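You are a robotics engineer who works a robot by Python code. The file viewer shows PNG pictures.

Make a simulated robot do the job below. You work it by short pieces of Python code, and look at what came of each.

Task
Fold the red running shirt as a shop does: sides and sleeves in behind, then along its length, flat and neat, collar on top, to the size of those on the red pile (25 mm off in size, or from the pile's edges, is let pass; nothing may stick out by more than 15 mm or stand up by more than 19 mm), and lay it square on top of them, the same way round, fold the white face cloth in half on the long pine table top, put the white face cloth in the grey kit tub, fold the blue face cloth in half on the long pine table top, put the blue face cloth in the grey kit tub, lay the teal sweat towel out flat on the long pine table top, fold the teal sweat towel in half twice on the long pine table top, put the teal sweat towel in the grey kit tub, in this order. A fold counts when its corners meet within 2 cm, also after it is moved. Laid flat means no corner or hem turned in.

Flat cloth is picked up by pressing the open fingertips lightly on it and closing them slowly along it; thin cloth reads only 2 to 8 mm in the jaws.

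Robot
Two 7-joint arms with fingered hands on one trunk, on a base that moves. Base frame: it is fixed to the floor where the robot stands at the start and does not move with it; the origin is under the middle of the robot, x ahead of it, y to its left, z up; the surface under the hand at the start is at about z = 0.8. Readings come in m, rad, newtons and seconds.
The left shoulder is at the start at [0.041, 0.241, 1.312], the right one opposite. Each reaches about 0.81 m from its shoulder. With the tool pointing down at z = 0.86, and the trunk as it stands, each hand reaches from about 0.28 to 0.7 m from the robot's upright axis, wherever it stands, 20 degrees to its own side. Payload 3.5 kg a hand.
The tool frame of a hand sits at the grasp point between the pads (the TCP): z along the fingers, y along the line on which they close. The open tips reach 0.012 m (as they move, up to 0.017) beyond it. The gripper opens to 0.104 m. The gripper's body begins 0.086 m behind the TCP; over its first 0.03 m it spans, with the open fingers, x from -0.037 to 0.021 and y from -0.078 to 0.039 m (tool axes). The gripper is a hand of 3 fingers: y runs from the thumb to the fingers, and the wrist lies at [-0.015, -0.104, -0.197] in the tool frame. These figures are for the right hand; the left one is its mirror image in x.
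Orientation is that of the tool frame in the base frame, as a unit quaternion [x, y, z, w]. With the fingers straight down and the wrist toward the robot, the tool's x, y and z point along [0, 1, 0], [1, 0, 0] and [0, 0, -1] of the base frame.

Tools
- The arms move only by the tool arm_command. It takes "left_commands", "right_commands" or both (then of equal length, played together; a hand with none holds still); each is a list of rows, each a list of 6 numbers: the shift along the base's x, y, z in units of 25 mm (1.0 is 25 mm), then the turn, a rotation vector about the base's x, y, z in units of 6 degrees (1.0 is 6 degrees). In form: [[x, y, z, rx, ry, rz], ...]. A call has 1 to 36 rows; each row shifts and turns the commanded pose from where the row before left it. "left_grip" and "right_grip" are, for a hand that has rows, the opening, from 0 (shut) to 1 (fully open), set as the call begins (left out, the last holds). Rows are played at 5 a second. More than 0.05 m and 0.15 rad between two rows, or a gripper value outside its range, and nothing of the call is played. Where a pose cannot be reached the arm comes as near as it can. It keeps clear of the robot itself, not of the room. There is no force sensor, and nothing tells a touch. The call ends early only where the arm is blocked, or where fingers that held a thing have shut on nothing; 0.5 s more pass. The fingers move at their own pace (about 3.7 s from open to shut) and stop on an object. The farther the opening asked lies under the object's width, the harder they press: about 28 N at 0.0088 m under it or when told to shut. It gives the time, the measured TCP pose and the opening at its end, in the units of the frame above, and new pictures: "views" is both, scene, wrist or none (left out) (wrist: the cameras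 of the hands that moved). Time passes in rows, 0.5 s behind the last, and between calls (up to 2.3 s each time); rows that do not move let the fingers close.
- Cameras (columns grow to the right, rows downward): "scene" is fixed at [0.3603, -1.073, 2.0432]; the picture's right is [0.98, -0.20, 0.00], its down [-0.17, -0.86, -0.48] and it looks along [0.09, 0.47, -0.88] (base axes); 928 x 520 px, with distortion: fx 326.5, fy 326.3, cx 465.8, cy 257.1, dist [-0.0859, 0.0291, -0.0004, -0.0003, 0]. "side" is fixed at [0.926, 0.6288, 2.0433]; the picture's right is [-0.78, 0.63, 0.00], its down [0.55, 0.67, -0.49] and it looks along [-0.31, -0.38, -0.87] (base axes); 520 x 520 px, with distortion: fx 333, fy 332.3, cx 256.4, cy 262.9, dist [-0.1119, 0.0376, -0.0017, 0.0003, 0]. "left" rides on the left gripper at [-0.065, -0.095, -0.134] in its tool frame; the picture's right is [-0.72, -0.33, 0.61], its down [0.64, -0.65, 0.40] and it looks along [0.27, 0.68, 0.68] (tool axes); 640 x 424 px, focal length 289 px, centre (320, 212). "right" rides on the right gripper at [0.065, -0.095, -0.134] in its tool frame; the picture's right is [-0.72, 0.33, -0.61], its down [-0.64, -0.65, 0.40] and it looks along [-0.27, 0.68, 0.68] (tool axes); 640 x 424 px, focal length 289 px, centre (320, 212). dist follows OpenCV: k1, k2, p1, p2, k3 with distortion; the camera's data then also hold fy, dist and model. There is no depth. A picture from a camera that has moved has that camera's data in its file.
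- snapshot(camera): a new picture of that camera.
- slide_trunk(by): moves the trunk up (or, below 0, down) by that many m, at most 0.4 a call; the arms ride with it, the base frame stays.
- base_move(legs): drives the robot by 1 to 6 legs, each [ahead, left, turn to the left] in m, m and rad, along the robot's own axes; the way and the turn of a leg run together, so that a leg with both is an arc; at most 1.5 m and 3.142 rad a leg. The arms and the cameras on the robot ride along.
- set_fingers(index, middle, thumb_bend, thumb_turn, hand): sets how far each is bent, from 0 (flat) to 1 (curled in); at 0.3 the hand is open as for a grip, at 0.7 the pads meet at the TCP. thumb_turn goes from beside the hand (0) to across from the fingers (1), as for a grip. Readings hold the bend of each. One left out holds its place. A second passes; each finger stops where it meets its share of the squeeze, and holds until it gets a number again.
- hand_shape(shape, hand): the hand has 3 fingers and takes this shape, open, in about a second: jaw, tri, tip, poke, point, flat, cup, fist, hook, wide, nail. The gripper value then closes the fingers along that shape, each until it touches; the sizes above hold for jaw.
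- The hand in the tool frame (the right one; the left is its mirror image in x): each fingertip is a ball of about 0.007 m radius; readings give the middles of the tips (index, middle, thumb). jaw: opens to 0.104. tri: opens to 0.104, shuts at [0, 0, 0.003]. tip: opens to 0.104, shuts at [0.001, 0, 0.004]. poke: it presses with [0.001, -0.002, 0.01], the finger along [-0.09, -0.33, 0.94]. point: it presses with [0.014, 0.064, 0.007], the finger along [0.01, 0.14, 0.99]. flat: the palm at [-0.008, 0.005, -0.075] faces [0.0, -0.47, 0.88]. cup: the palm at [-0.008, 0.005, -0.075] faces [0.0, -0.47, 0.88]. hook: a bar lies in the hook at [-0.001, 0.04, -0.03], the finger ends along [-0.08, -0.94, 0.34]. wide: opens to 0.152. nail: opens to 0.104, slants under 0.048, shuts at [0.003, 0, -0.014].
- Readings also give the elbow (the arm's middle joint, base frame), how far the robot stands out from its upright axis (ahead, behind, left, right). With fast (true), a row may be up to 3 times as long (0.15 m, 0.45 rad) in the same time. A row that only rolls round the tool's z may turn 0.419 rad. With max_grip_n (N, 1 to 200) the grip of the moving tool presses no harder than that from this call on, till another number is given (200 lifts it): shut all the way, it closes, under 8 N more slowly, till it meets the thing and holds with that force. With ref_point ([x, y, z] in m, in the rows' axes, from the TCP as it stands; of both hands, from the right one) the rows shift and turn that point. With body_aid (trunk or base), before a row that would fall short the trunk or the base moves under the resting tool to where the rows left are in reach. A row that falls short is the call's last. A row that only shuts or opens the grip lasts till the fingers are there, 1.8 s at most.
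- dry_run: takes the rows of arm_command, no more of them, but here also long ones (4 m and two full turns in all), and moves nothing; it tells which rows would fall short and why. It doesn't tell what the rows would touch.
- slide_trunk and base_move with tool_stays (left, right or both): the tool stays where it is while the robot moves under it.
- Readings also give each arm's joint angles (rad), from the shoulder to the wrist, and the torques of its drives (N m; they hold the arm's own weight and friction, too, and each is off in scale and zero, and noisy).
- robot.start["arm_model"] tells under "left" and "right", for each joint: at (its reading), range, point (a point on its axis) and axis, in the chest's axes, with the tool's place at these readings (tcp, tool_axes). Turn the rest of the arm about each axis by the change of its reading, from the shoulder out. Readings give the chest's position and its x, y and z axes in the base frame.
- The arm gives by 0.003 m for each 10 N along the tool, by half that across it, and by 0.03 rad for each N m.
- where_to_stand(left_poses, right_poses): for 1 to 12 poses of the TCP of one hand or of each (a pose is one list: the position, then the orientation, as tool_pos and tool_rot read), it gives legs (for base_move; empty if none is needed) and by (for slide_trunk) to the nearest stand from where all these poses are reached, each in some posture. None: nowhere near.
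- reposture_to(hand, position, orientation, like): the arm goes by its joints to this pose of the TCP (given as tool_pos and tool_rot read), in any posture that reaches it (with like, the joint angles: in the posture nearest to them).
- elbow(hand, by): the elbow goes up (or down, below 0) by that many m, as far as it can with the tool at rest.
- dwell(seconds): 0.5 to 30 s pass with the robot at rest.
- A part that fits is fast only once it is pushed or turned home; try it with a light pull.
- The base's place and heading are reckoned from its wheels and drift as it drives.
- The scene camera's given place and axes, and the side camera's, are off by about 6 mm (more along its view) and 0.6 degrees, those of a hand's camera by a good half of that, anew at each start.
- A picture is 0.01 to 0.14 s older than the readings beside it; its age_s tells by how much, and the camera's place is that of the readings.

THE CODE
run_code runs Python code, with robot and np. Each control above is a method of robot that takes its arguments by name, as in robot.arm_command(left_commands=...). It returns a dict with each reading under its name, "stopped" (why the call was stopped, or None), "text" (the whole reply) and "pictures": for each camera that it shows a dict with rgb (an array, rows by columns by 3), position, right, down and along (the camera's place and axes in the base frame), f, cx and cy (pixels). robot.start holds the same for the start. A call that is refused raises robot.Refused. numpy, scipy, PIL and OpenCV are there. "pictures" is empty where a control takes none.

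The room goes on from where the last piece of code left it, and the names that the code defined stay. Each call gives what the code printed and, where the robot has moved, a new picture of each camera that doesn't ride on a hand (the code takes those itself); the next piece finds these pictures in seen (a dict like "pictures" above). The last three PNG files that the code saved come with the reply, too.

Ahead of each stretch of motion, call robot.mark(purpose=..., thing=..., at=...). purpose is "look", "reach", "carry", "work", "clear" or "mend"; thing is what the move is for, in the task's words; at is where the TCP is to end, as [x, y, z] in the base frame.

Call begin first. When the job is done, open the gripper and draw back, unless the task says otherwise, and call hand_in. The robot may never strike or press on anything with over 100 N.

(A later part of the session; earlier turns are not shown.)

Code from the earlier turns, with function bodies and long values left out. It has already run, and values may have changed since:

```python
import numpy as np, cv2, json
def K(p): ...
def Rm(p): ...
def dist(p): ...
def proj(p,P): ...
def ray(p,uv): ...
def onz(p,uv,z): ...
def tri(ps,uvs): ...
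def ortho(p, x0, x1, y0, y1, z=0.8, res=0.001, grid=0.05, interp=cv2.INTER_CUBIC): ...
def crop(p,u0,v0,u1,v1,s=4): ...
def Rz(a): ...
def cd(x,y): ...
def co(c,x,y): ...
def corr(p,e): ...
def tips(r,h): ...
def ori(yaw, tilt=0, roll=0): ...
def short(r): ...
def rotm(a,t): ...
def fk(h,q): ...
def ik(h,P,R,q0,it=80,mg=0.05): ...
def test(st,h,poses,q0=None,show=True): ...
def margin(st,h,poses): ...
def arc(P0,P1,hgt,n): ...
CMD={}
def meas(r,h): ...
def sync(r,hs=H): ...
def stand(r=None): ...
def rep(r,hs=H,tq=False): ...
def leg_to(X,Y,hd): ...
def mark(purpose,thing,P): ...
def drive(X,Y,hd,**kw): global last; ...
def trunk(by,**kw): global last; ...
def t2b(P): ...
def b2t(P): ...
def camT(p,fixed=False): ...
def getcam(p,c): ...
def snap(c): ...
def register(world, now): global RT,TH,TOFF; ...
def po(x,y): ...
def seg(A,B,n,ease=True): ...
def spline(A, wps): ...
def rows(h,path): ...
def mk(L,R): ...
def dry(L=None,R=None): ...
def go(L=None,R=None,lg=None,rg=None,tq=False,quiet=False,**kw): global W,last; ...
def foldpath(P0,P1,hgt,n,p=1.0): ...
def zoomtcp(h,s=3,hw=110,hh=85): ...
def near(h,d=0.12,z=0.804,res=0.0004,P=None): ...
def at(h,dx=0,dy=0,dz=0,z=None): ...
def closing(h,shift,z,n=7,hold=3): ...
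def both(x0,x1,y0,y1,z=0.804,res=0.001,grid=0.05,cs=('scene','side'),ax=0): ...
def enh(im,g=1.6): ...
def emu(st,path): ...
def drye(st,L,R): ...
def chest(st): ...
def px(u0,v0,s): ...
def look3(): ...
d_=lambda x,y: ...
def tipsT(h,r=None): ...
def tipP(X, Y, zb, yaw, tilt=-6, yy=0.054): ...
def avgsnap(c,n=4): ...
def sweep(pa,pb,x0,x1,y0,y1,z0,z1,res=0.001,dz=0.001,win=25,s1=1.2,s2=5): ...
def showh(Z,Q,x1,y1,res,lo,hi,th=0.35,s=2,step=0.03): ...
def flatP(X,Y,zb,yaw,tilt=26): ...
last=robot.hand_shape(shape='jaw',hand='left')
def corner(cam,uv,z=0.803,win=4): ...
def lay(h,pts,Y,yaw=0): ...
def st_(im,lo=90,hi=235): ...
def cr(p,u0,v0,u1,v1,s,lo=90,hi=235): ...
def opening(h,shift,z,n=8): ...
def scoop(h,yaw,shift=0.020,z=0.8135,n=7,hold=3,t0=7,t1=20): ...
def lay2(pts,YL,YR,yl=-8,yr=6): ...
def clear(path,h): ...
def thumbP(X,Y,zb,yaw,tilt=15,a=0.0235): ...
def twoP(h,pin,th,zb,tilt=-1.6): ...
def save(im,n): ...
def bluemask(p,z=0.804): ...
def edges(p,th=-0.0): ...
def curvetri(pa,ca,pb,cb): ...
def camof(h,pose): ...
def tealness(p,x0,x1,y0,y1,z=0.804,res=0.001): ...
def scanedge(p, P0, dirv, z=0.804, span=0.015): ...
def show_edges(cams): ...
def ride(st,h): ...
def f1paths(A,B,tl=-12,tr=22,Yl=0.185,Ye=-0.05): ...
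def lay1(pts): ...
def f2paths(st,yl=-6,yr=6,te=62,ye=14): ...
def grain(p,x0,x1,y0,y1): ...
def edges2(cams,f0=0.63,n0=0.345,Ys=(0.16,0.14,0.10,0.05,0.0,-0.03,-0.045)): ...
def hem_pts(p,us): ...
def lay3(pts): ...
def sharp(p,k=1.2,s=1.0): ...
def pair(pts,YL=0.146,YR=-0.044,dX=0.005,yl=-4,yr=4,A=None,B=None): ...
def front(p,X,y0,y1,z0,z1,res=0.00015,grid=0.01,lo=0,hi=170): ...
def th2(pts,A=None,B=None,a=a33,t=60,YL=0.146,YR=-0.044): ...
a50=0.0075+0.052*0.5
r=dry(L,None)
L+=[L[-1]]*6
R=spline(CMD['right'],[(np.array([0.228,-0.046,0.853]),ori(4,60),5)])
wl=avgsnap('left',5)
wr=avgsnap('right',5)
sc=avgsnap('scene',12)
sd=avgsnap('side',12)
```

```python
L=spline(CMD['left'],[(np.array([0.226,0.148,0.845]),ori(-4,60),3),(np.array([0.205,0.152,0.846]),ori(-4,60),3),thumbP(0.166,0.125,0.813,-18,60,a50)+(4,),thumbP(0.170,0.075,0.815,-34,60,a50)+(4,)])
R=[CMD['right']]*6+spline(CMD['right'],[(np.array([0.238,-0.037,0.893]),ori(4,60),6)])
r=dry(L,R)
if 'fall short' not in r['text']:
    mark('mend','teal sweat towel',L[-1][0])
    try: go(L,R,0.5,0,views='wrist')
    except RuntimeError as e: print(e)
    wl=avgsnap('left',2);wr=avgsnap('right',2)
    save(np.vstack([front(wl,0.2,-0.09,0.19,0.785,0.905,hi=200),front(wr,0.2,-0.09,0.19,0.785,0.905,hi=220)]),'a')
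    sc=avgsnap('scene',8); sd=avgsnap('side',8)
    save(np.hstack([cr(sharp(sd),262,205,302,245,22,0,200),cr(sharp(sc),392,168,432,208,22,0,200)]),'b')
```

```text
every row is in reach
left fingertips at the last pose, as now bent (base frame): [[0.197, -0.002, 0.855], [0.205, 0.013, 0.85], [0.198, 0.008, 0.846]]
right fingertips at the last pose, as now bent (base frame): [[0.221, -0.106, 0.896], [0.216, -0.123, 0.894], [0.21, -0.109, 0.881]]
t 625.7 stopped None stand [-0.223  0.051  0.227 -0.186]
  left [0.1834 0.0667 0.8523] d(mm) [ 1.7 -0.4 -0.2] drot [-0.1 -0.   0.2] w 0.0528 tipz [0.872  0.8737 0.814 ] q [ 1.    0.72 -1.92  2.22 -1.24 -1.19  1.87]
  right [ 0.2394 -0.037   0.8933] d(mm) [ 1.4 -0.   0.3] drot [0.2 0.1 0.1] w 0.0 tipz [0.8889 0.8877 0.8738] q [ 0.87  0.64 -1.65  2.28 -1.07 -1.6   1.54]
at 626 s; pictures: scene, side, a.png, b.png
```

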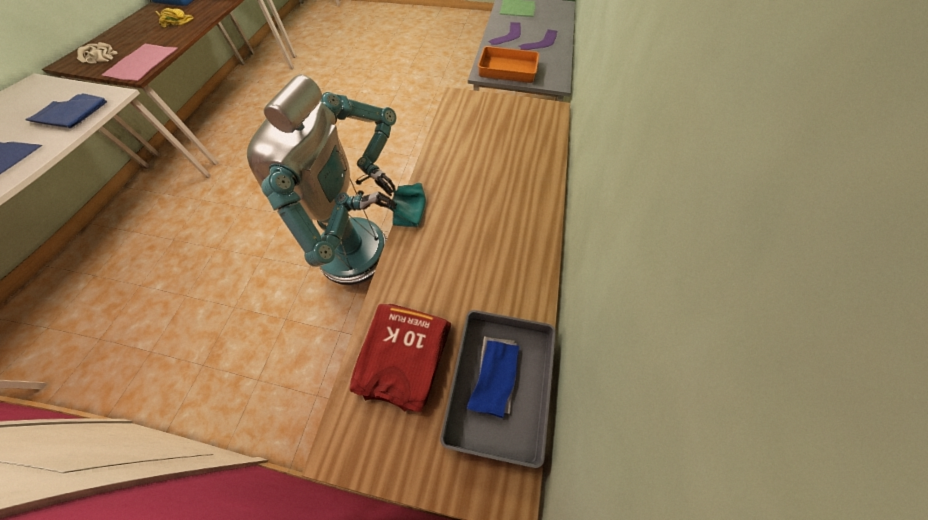

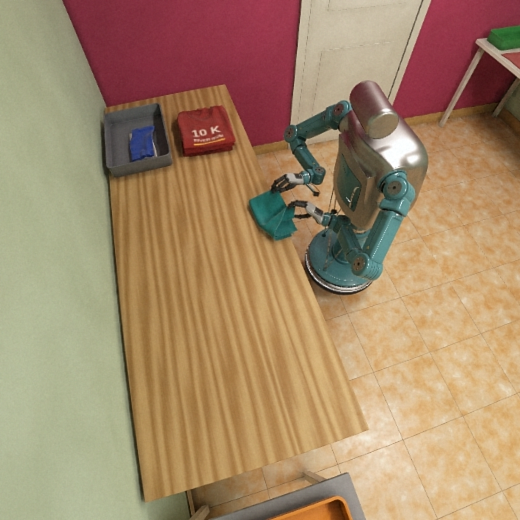

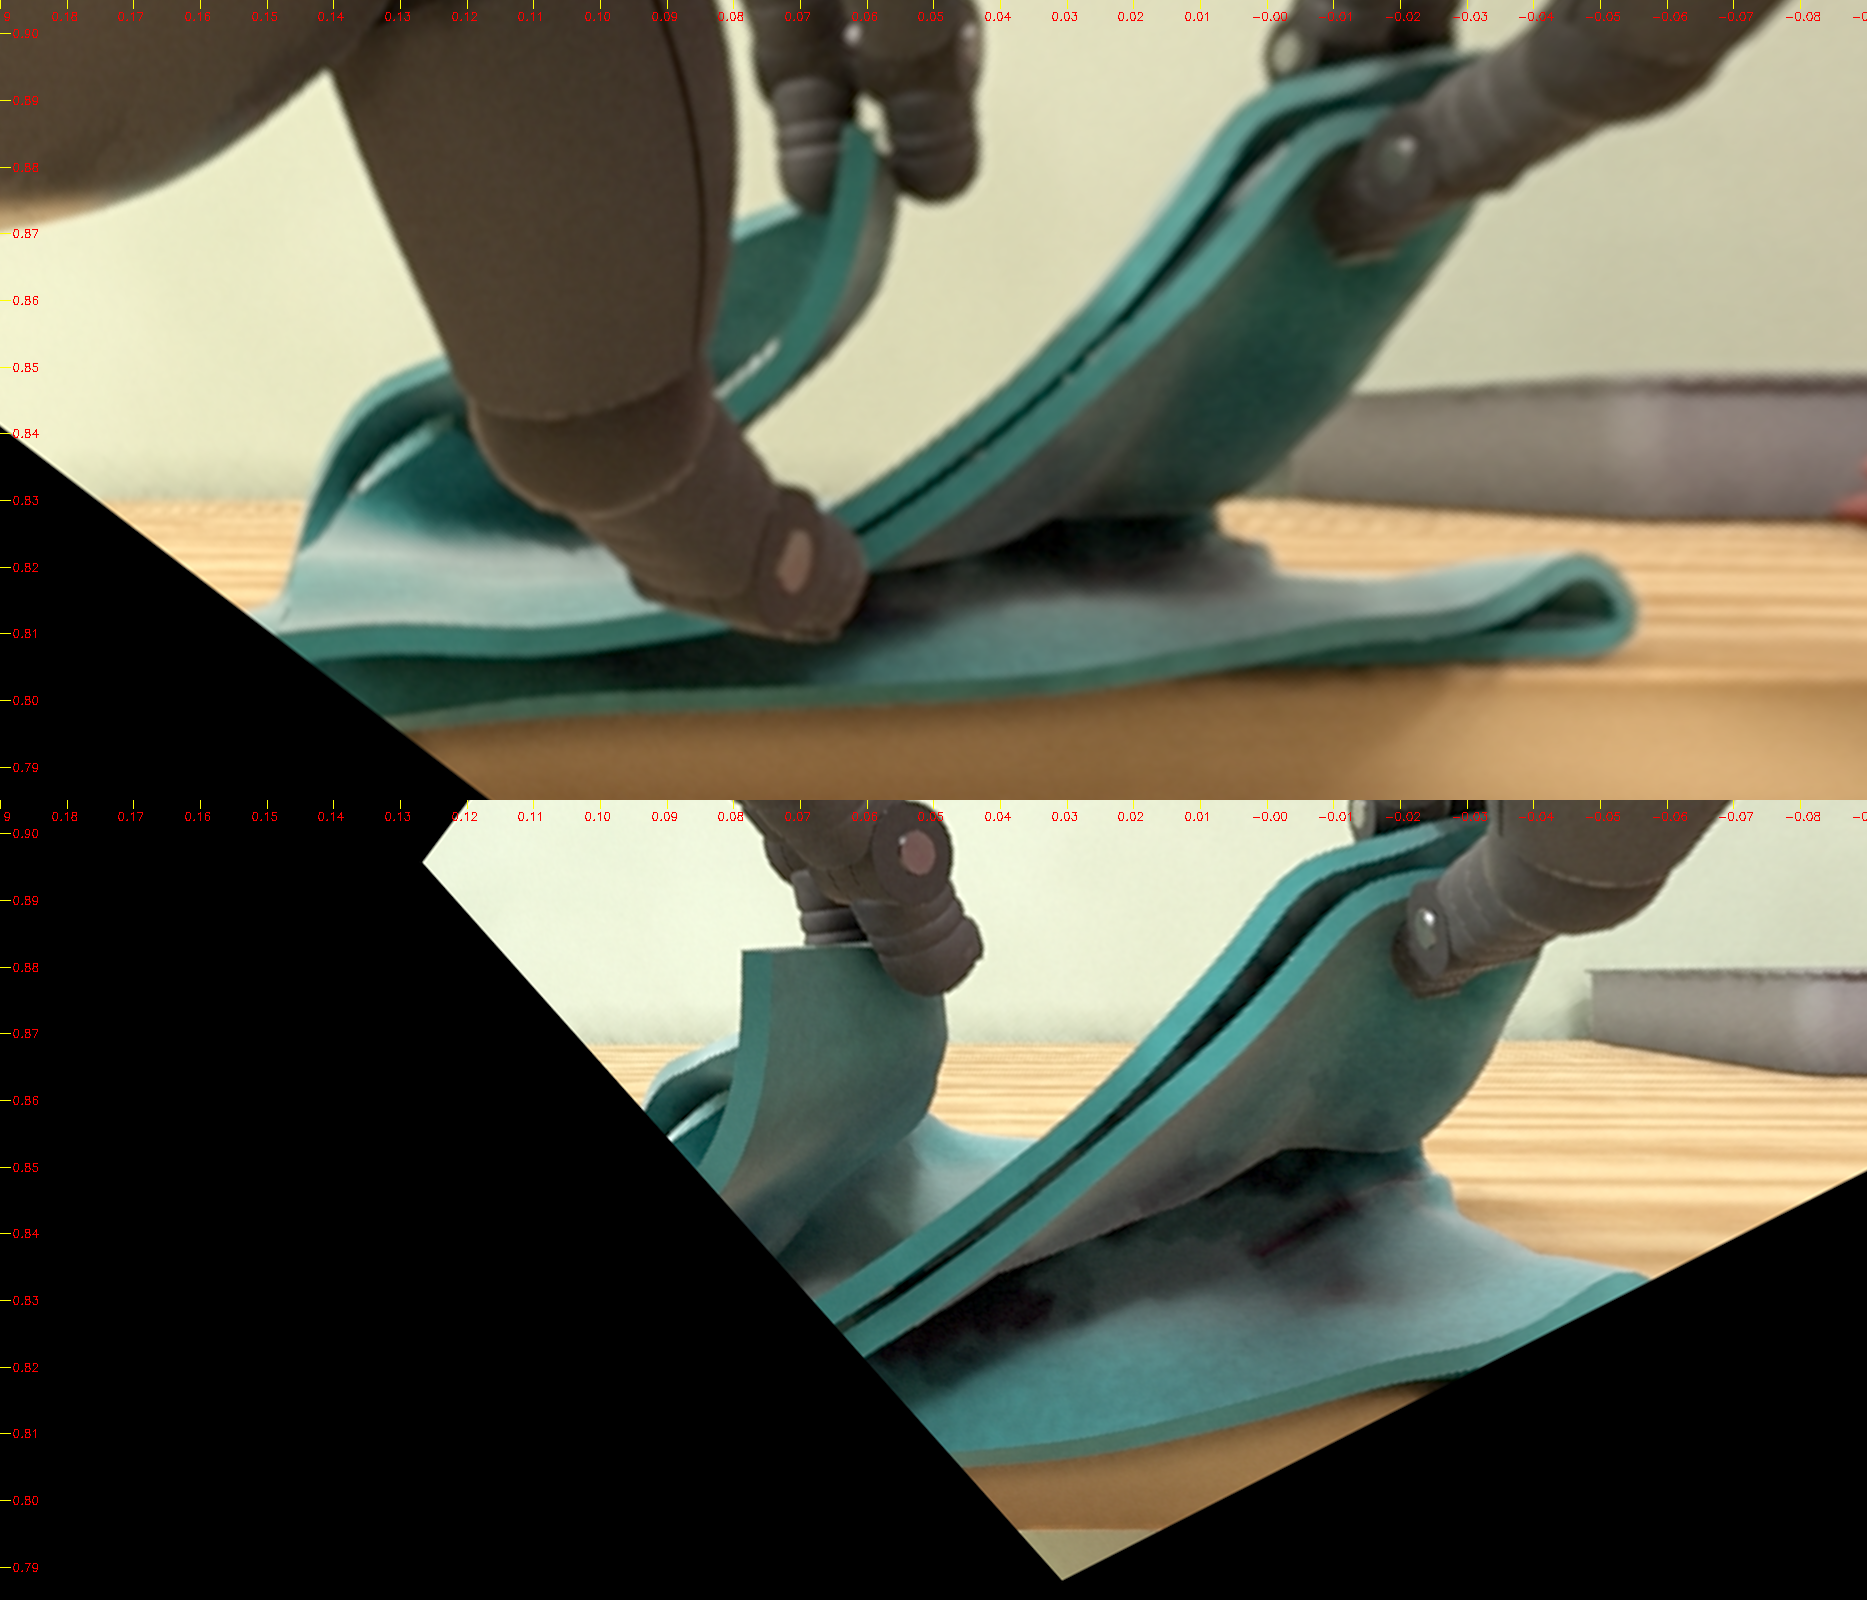

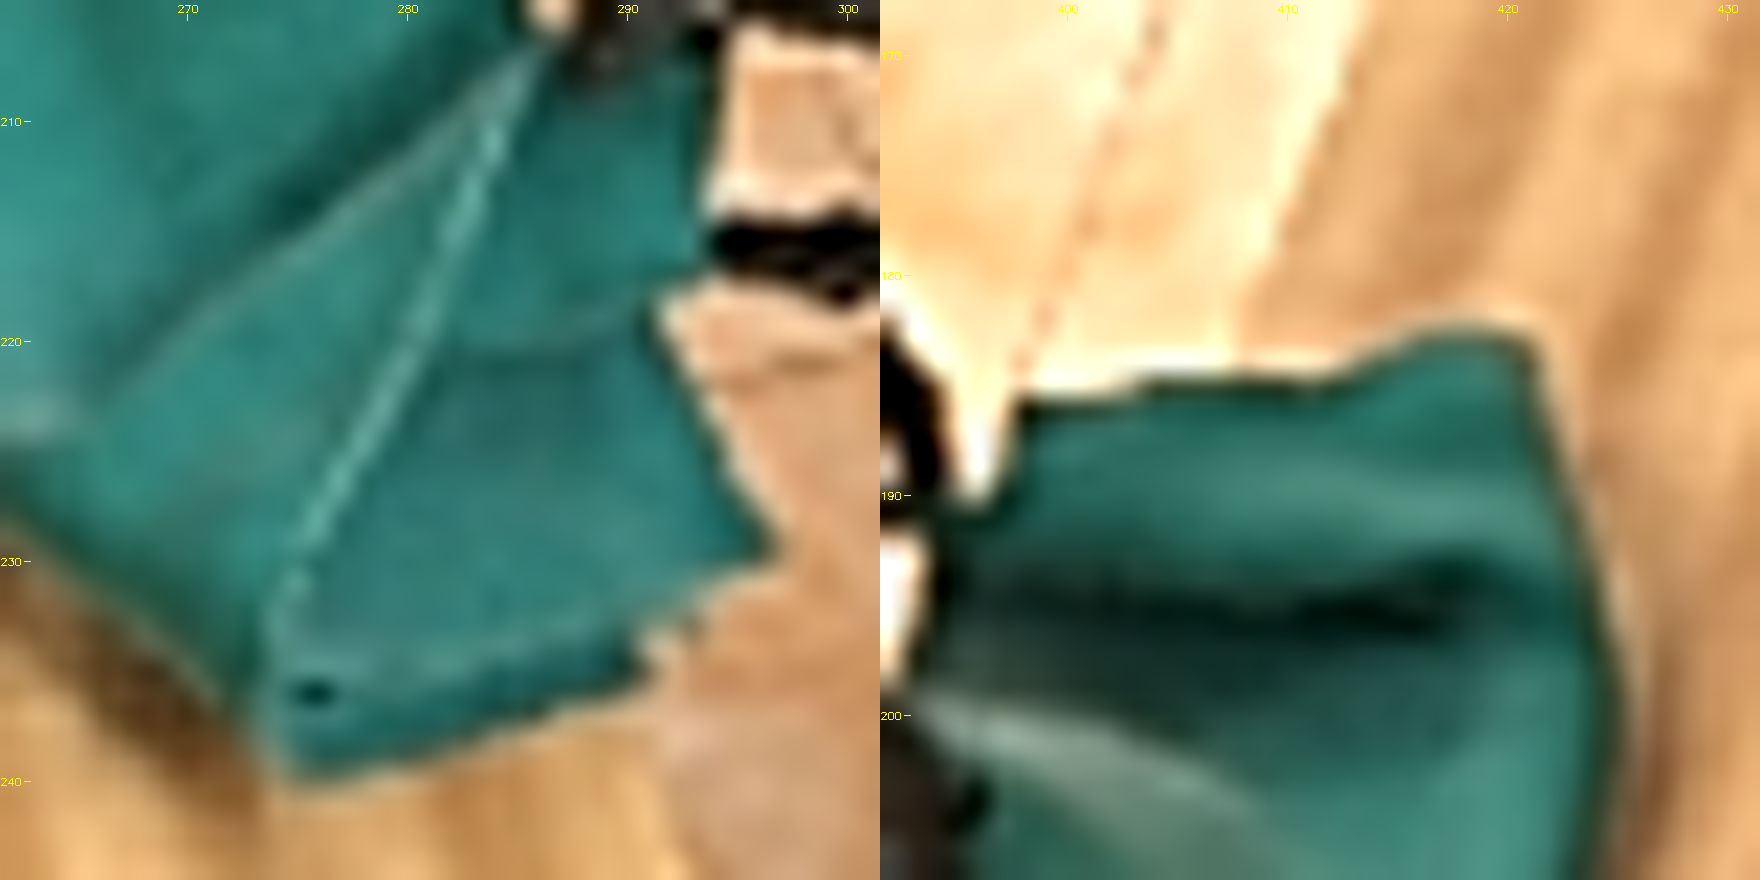

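```python
sc=avgsnap('scene',10); sd=avgsnap('side',10)
save(np.hstack([cr(sharp(sc),375,170,435,235,14,0,200),cr(sharp(sd),245,180,305,245,14,0,200)]),'a')
save(np.hstack([wl['rgb'],wr['rgb']]),'b')
save(np.hstack([cr(wl,220,170,400,424,4,0,170),cr(wr,0,100,240,354,4,0,200)]),'c')
print(tips(last,'left'),last['left_bend'])
print('L2 corner',tri([sd,sc],[(297,229.8),(397.6,185.5)]))
print('fold left top',tri([sd,sc],[(274,233.5),(420.5,182.5)]))
```

```text
[[0.1967 0.0509 0.879 ]
 [0.2052 0.0648 0.8807]
 [0.1719 0.0744 0.821 ]] [0.5, 0.5, 0.5, 1.0]
L2 corner (array([0.1884, 0.1429, 0.8102]), [0.0001, 0.0001])
fold left top (array([0.3055, 0.1554, 0.8441]), [0.002, 0.002])
at 626 s; pictures: a.png, b.png, c.png
```

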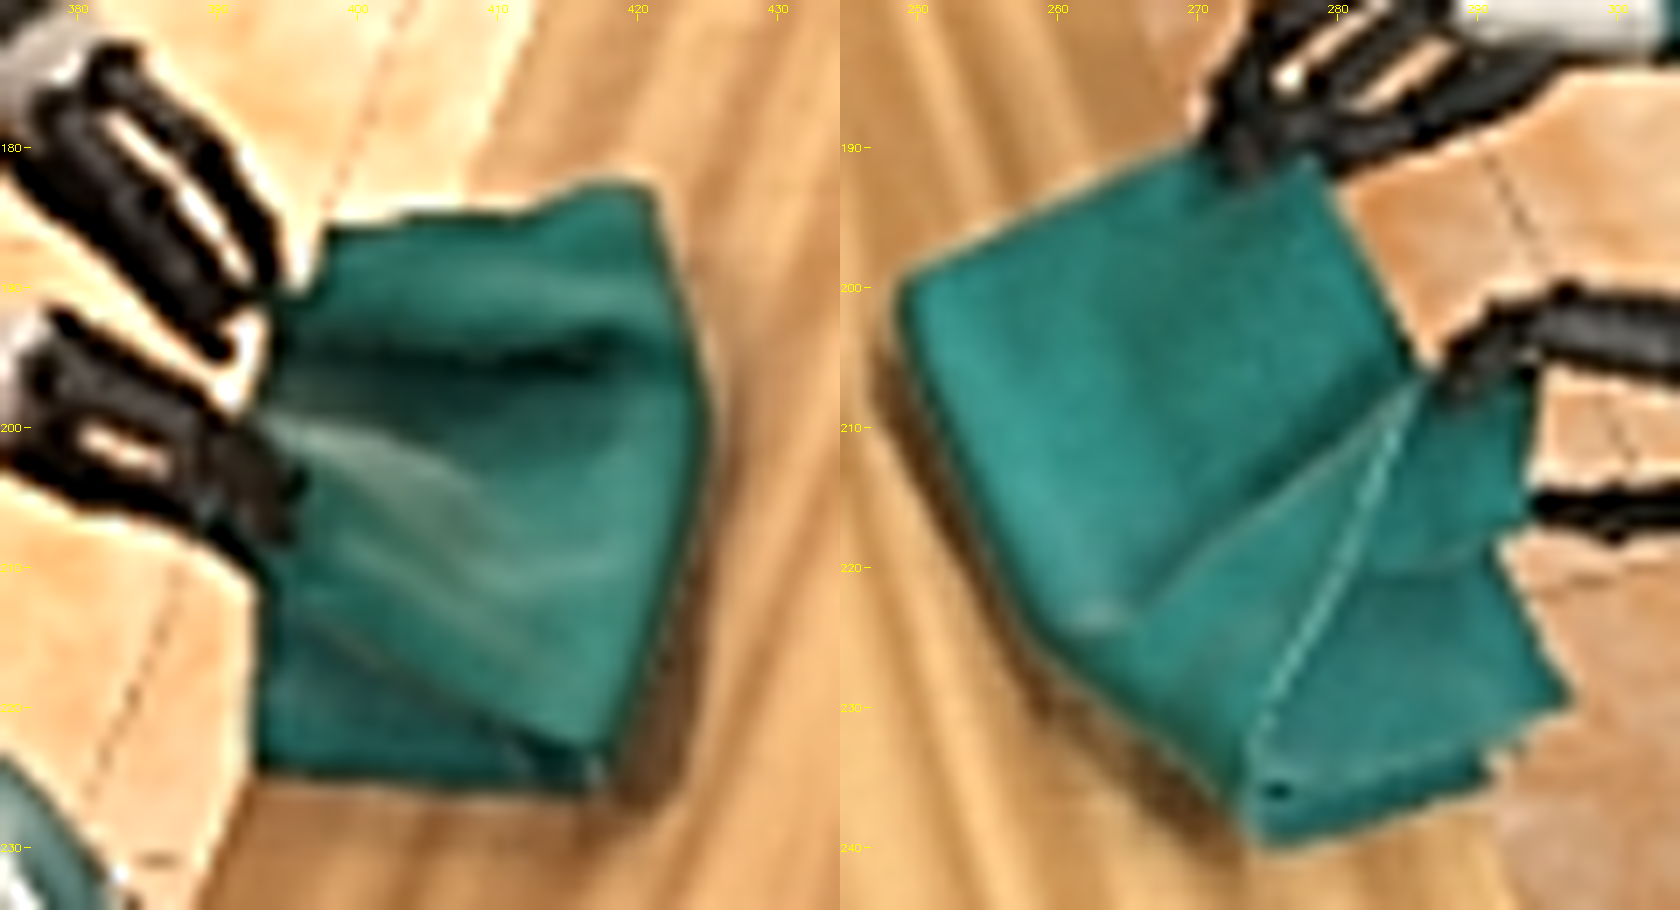

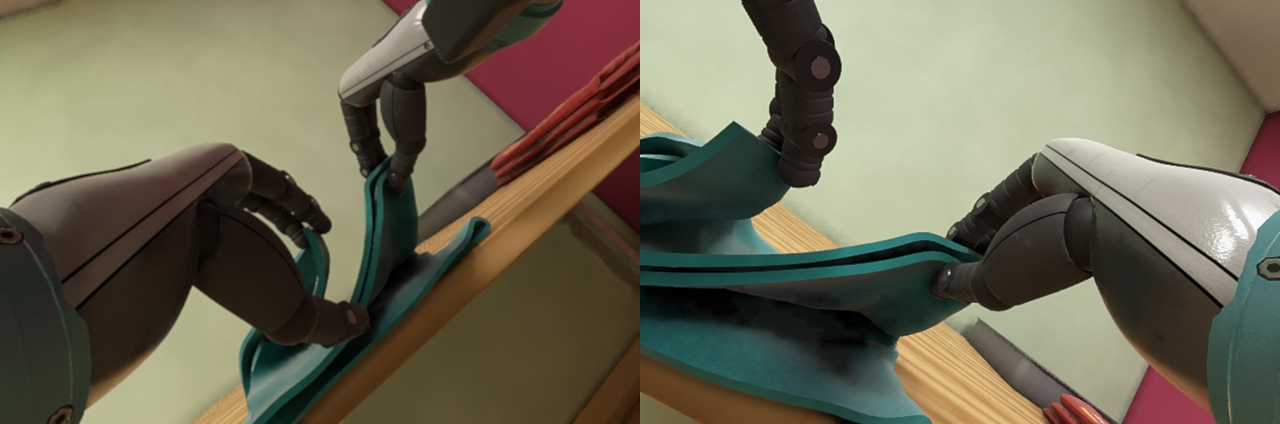

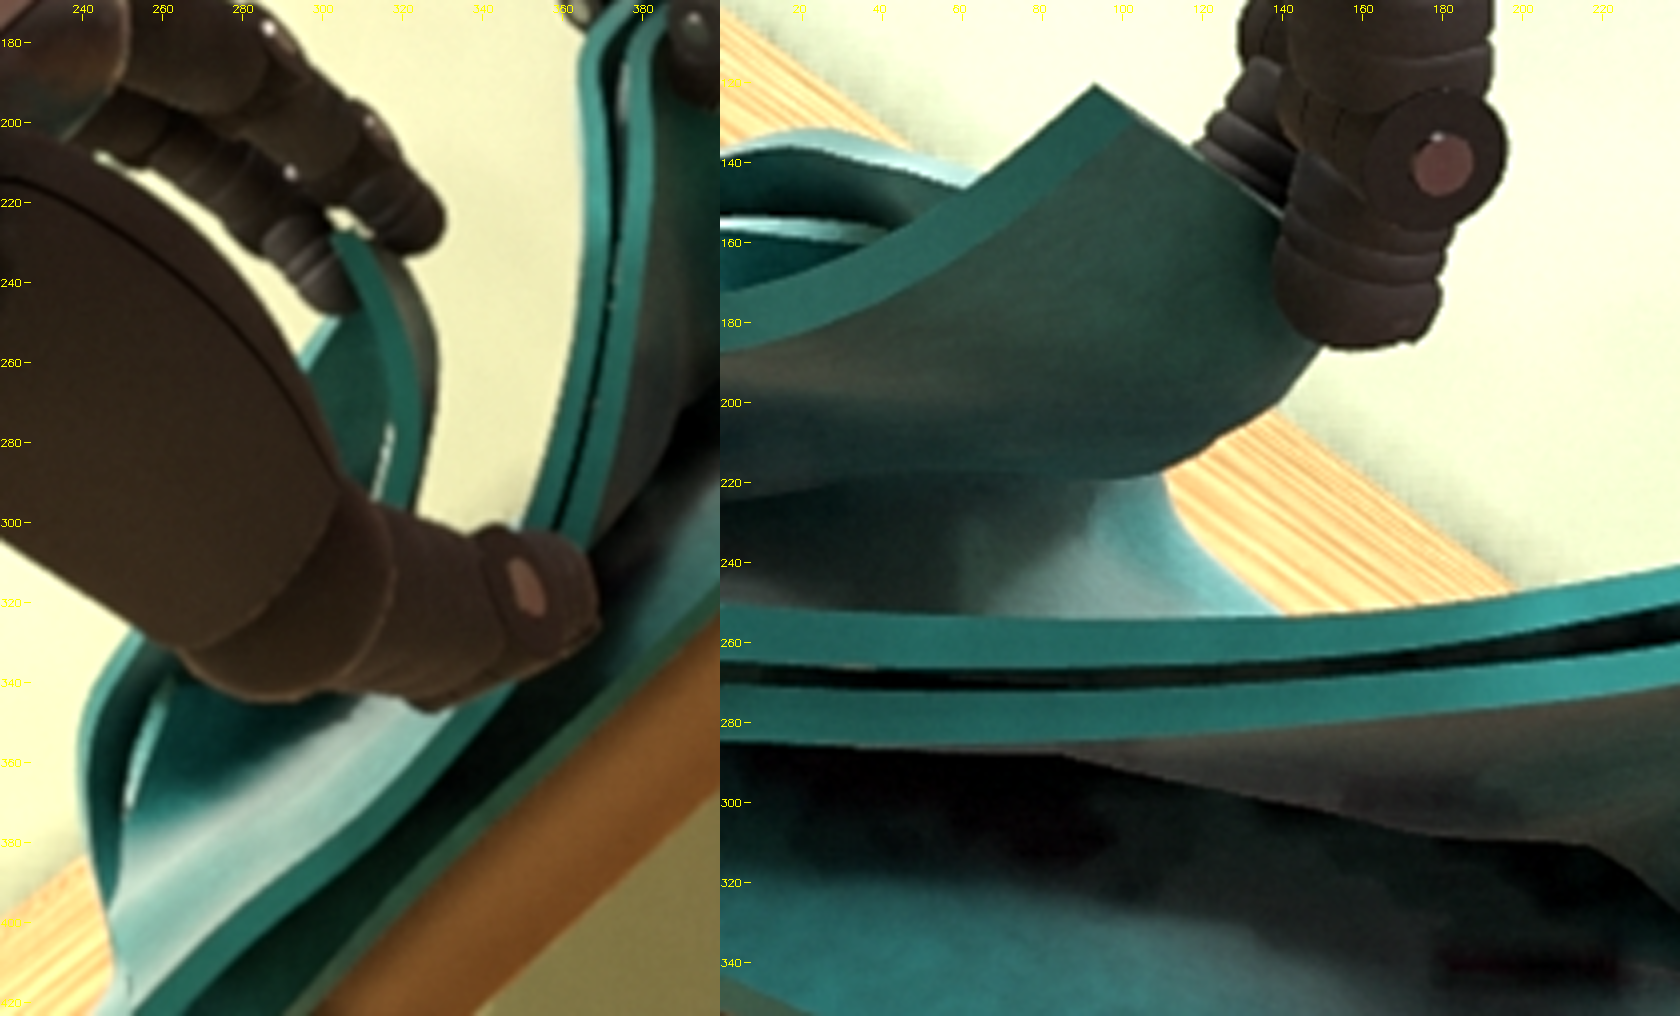

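```python
def fing(X,Y,zb,yaw,t=60,yy=0.0335): 
    R_=ori(yaw,t);return (np.array([X,Y,zb+0.007])-R_@np.array([0.002,yy,0.0035]),R_)
L=spline(CMD['left'],[fing(0.200,0.105,0.856,-20)+(4,),fing(0.204,0.148,0.836,-6)+(4,),fing(0.222,0.153,0.834,-4)+(3,)])
r=dry(L,None)
if 'fall short' not in r['text']:
    mark('mend','teal sweat towel',L[-1][0])
    go(L,None)
    last=robot.set_fingers(hand='left',middle=0.28,index=0.51);rep(last,['left'],True)
    wl=avgsnap('left',2);wr=avgsnap('right',2)
    save(np.vstack([front(wl,0.2,-0.09,0.19,0.785,0.905,hi=200),front(wr,0.2,-0.09,0.19,0.785,0.905,hi=220)]),'a')
    sc=avgsnap('scene',8); sd=avgsnap('side',8)
    save(np.hstack([cr(sharp(sc),375,170,435,235,14,0,200),cr(sharp(sd),245,180,305,245,14,0,200)]),'b')
```

```text
every row is in reach
left fingertips at the last pose, as now bent (base frame): [[0.265, 0.065, 0.841], [0.272, 0.081, 0.842], [0.236, 0.085, 0.783]]
t 628.2 stopped None stand [-0.223  0.051  0.227 -0.186]
  left [0.2036 0.1519 0.8136] d(mm) [ 1.5 -0.5 -0.1] drot [-0.1 -0.  -0.1] w 0.0517 tipz [0.8333 0.8331 0.7753] q [ 0.77  0.65 -1.81  2.1  -1.25 -1.64  1.76]
t 629.4 stopped None stand [-0.223  0.051  0.227 -0.186]
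  left [0.2035 0.152  0.8136] d(mm) [ 1.4 -0.4 -0.1] drot [ 0.  -0.  -0.1] w 0.052 tipz [0.8329 0.8585 0.7753] q [ 0.77  0.65 -1.81  2.1  -1.25 -1.64  1.76]
    tq [8.08, 0.85, 3.3, 4.4, -1.14, -0.26, 0.18] tips [[-0.0057, 0.0323, 0.0033], [0.0104, 0.0621, 0.0039], [0.0, -0.034, 0.0036]] bend [0.51, 0.28, 0.49, 1.0]
at 630 s; pictures: scene, side, a.png, b.png
```

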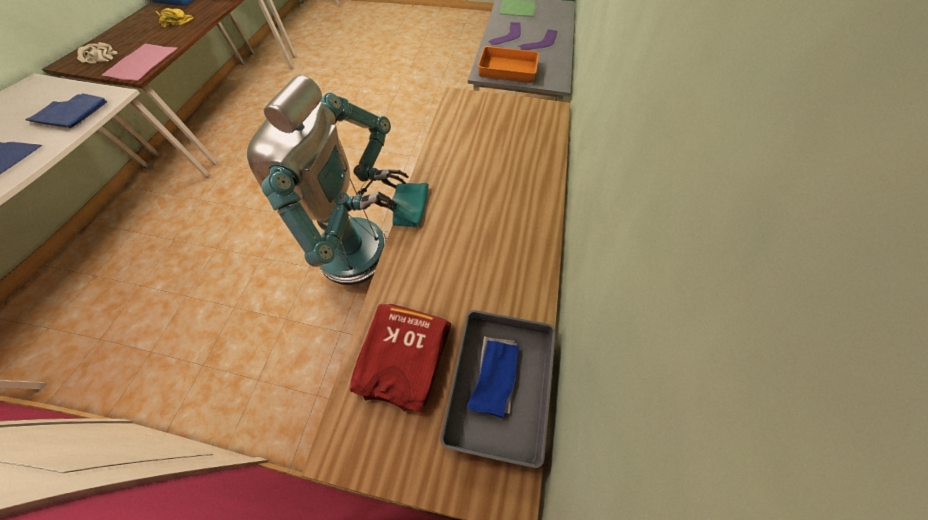

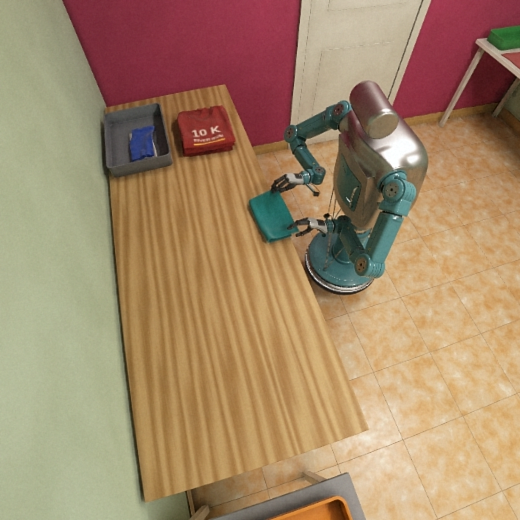

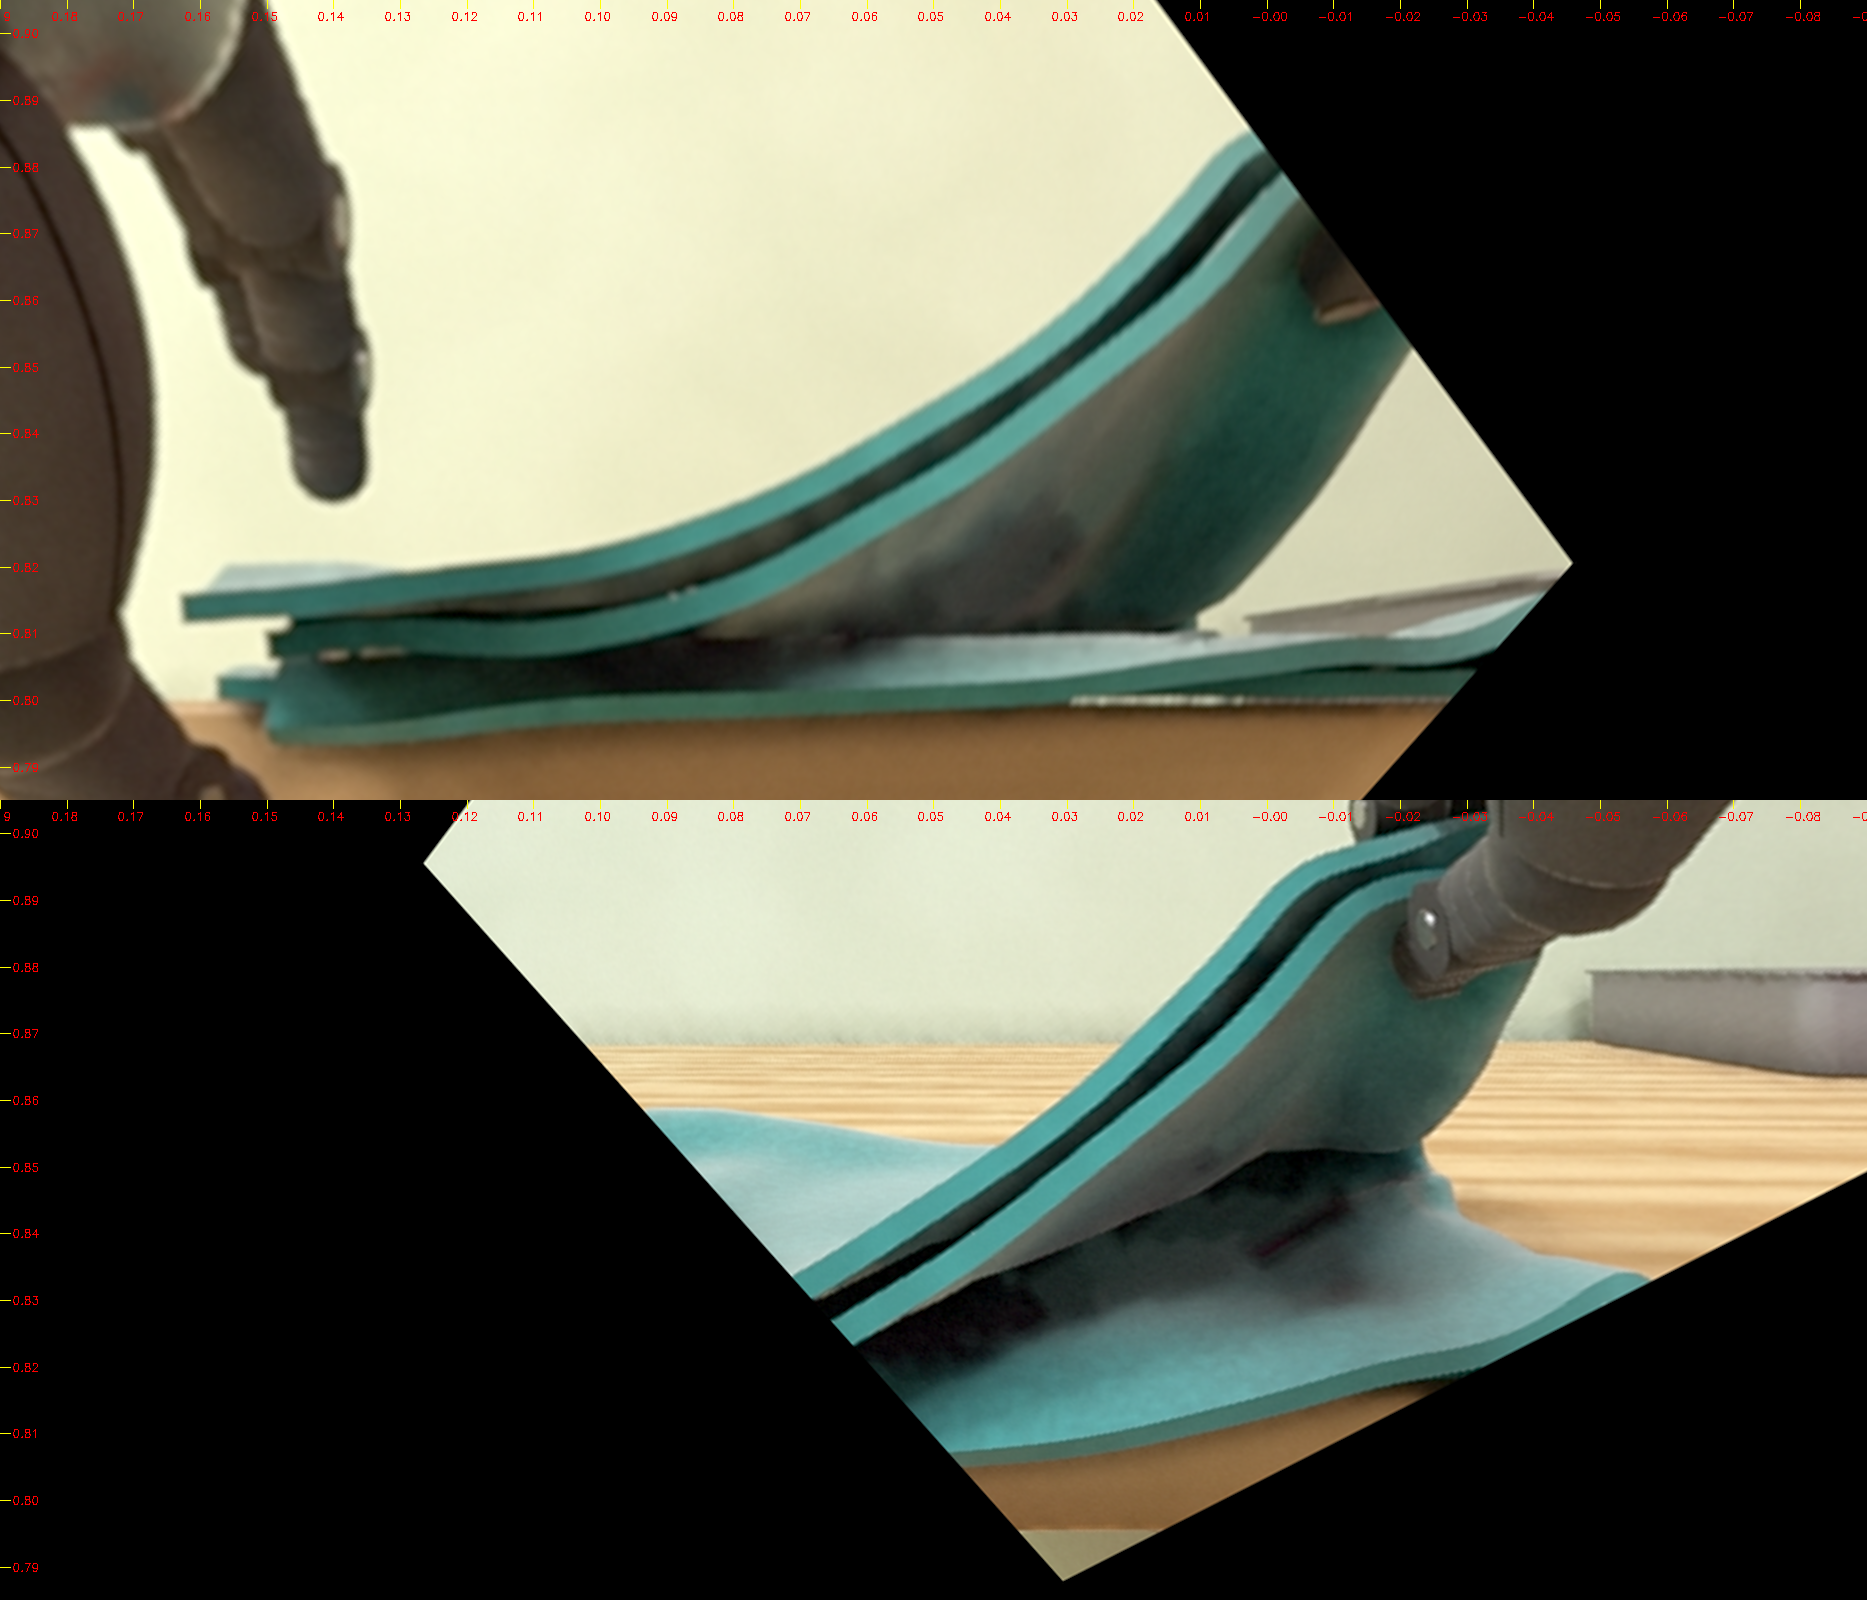

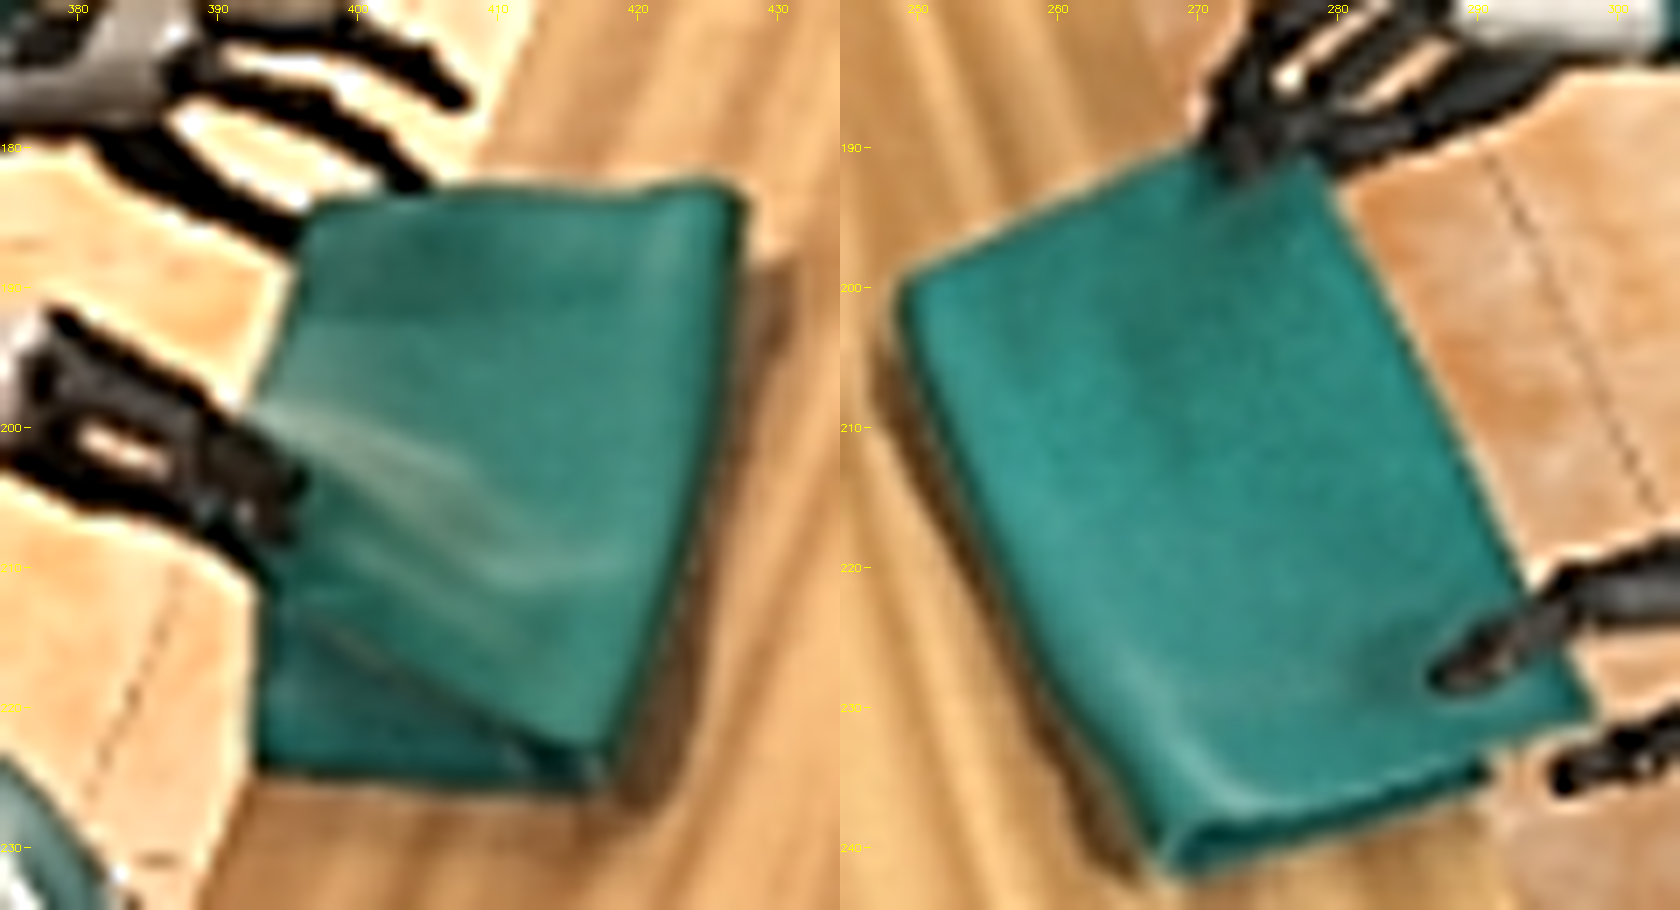

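```python
a55=0.0075+0.052*0.55
L=spline(CMD['left'],[thumbP(0.160,0.140,0.785,-10,60,a55)+(3,),thumbP(0.160,0.085,0.813,-30,60,a55)+(4,),thumbP(0.185,0.048,0.816,-34,60,a55)+(3,),thumbP(0.212,0.040,0.815,-34,60,a55)+(3,),thumbP(0.213,0.082,0.815,-22,60,a55)+(4,),thumbP(0.212,0.120,0.816,-8,60,a55)+(4,)])
R=spline(CMD['right'],[(np.array([0.244,-0.036,0.904]),ori(4,60),5)])
r=dry(L,R)
if 'fall short' not in r['text']:
    mark('reach','teal sweat towel',L[-1][0])
    go(L,R,0.55,0,views='wrist')
    wl=avgsnap('left',2);wr=avgsnap('right',2)
    save(np.vstack([front(wl,0.2,-0.09,0.19,0.785,0.905,hi=200),front(wr,0.2,-0.09,0.19,0.785,0.905,hi=220)]),'a')
    sc=avgsnap('scene',8); sd=avgsnap('side',8)
    save(np.hstack([cr(sharp(sd),275,207,305,237,30,0,200),cr(sharp(sc),385,170,415,200,30,0,220)]),'b')
    print(tips(last,'left'),proj(sd,tips(last,'left')),proj(sc,tips(last,'left')))
```

```text
every row is in reach
left fingertips at the last pose, as now bent (base frame): [[0.274, 0.023, 0.882], [0.295, 0.03, 0.908], [0.247, 0.045, 0.825]]
right fingertips at the last pose, as now bent (base frame): [[0.227, -0.107, 0.907], [0.222, -0.124, 0.905], [0.216, -0.11, 0.892]]
t 634.2 stopped None stand [-0.223  0.051  0.227 -0.185]
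  left [0.2288 0.1179 0.8553] d(mm) [ 1.5  0.  -0.5] drot [-0.1 -0.2  0.2] w 0.0567 tipz [0.8768 0.8777 0.8155] q [ 0.87  0.6  -1.76  2.17 -1.14 -1.57  1.67]
  right [ 0.245  -0.036   0.9038] d(mm) [ 1.   0.  -0.2] drot [0.1 0.1 0.2] w 0.0 tipz [0.8994 0.8982 0.8843] q [ 0.89  0.63 -1.63  2.3  -1.04 -1.59  1.52]
[[0.2483 0.1092 0.8838]
 [0.2513 0.1254 0.8847]
 [0.2134 0.1197 0.8225]] [[283.1608 217.1253]
 [283.7073 220.0139]
 [290.3212 225.4992]] [[404.6463 182.2151]
 [406.2559 179.6188]
 [400.5303 188.1124]]
at 634 s; pictures: scene, side, a.png, b.png
```

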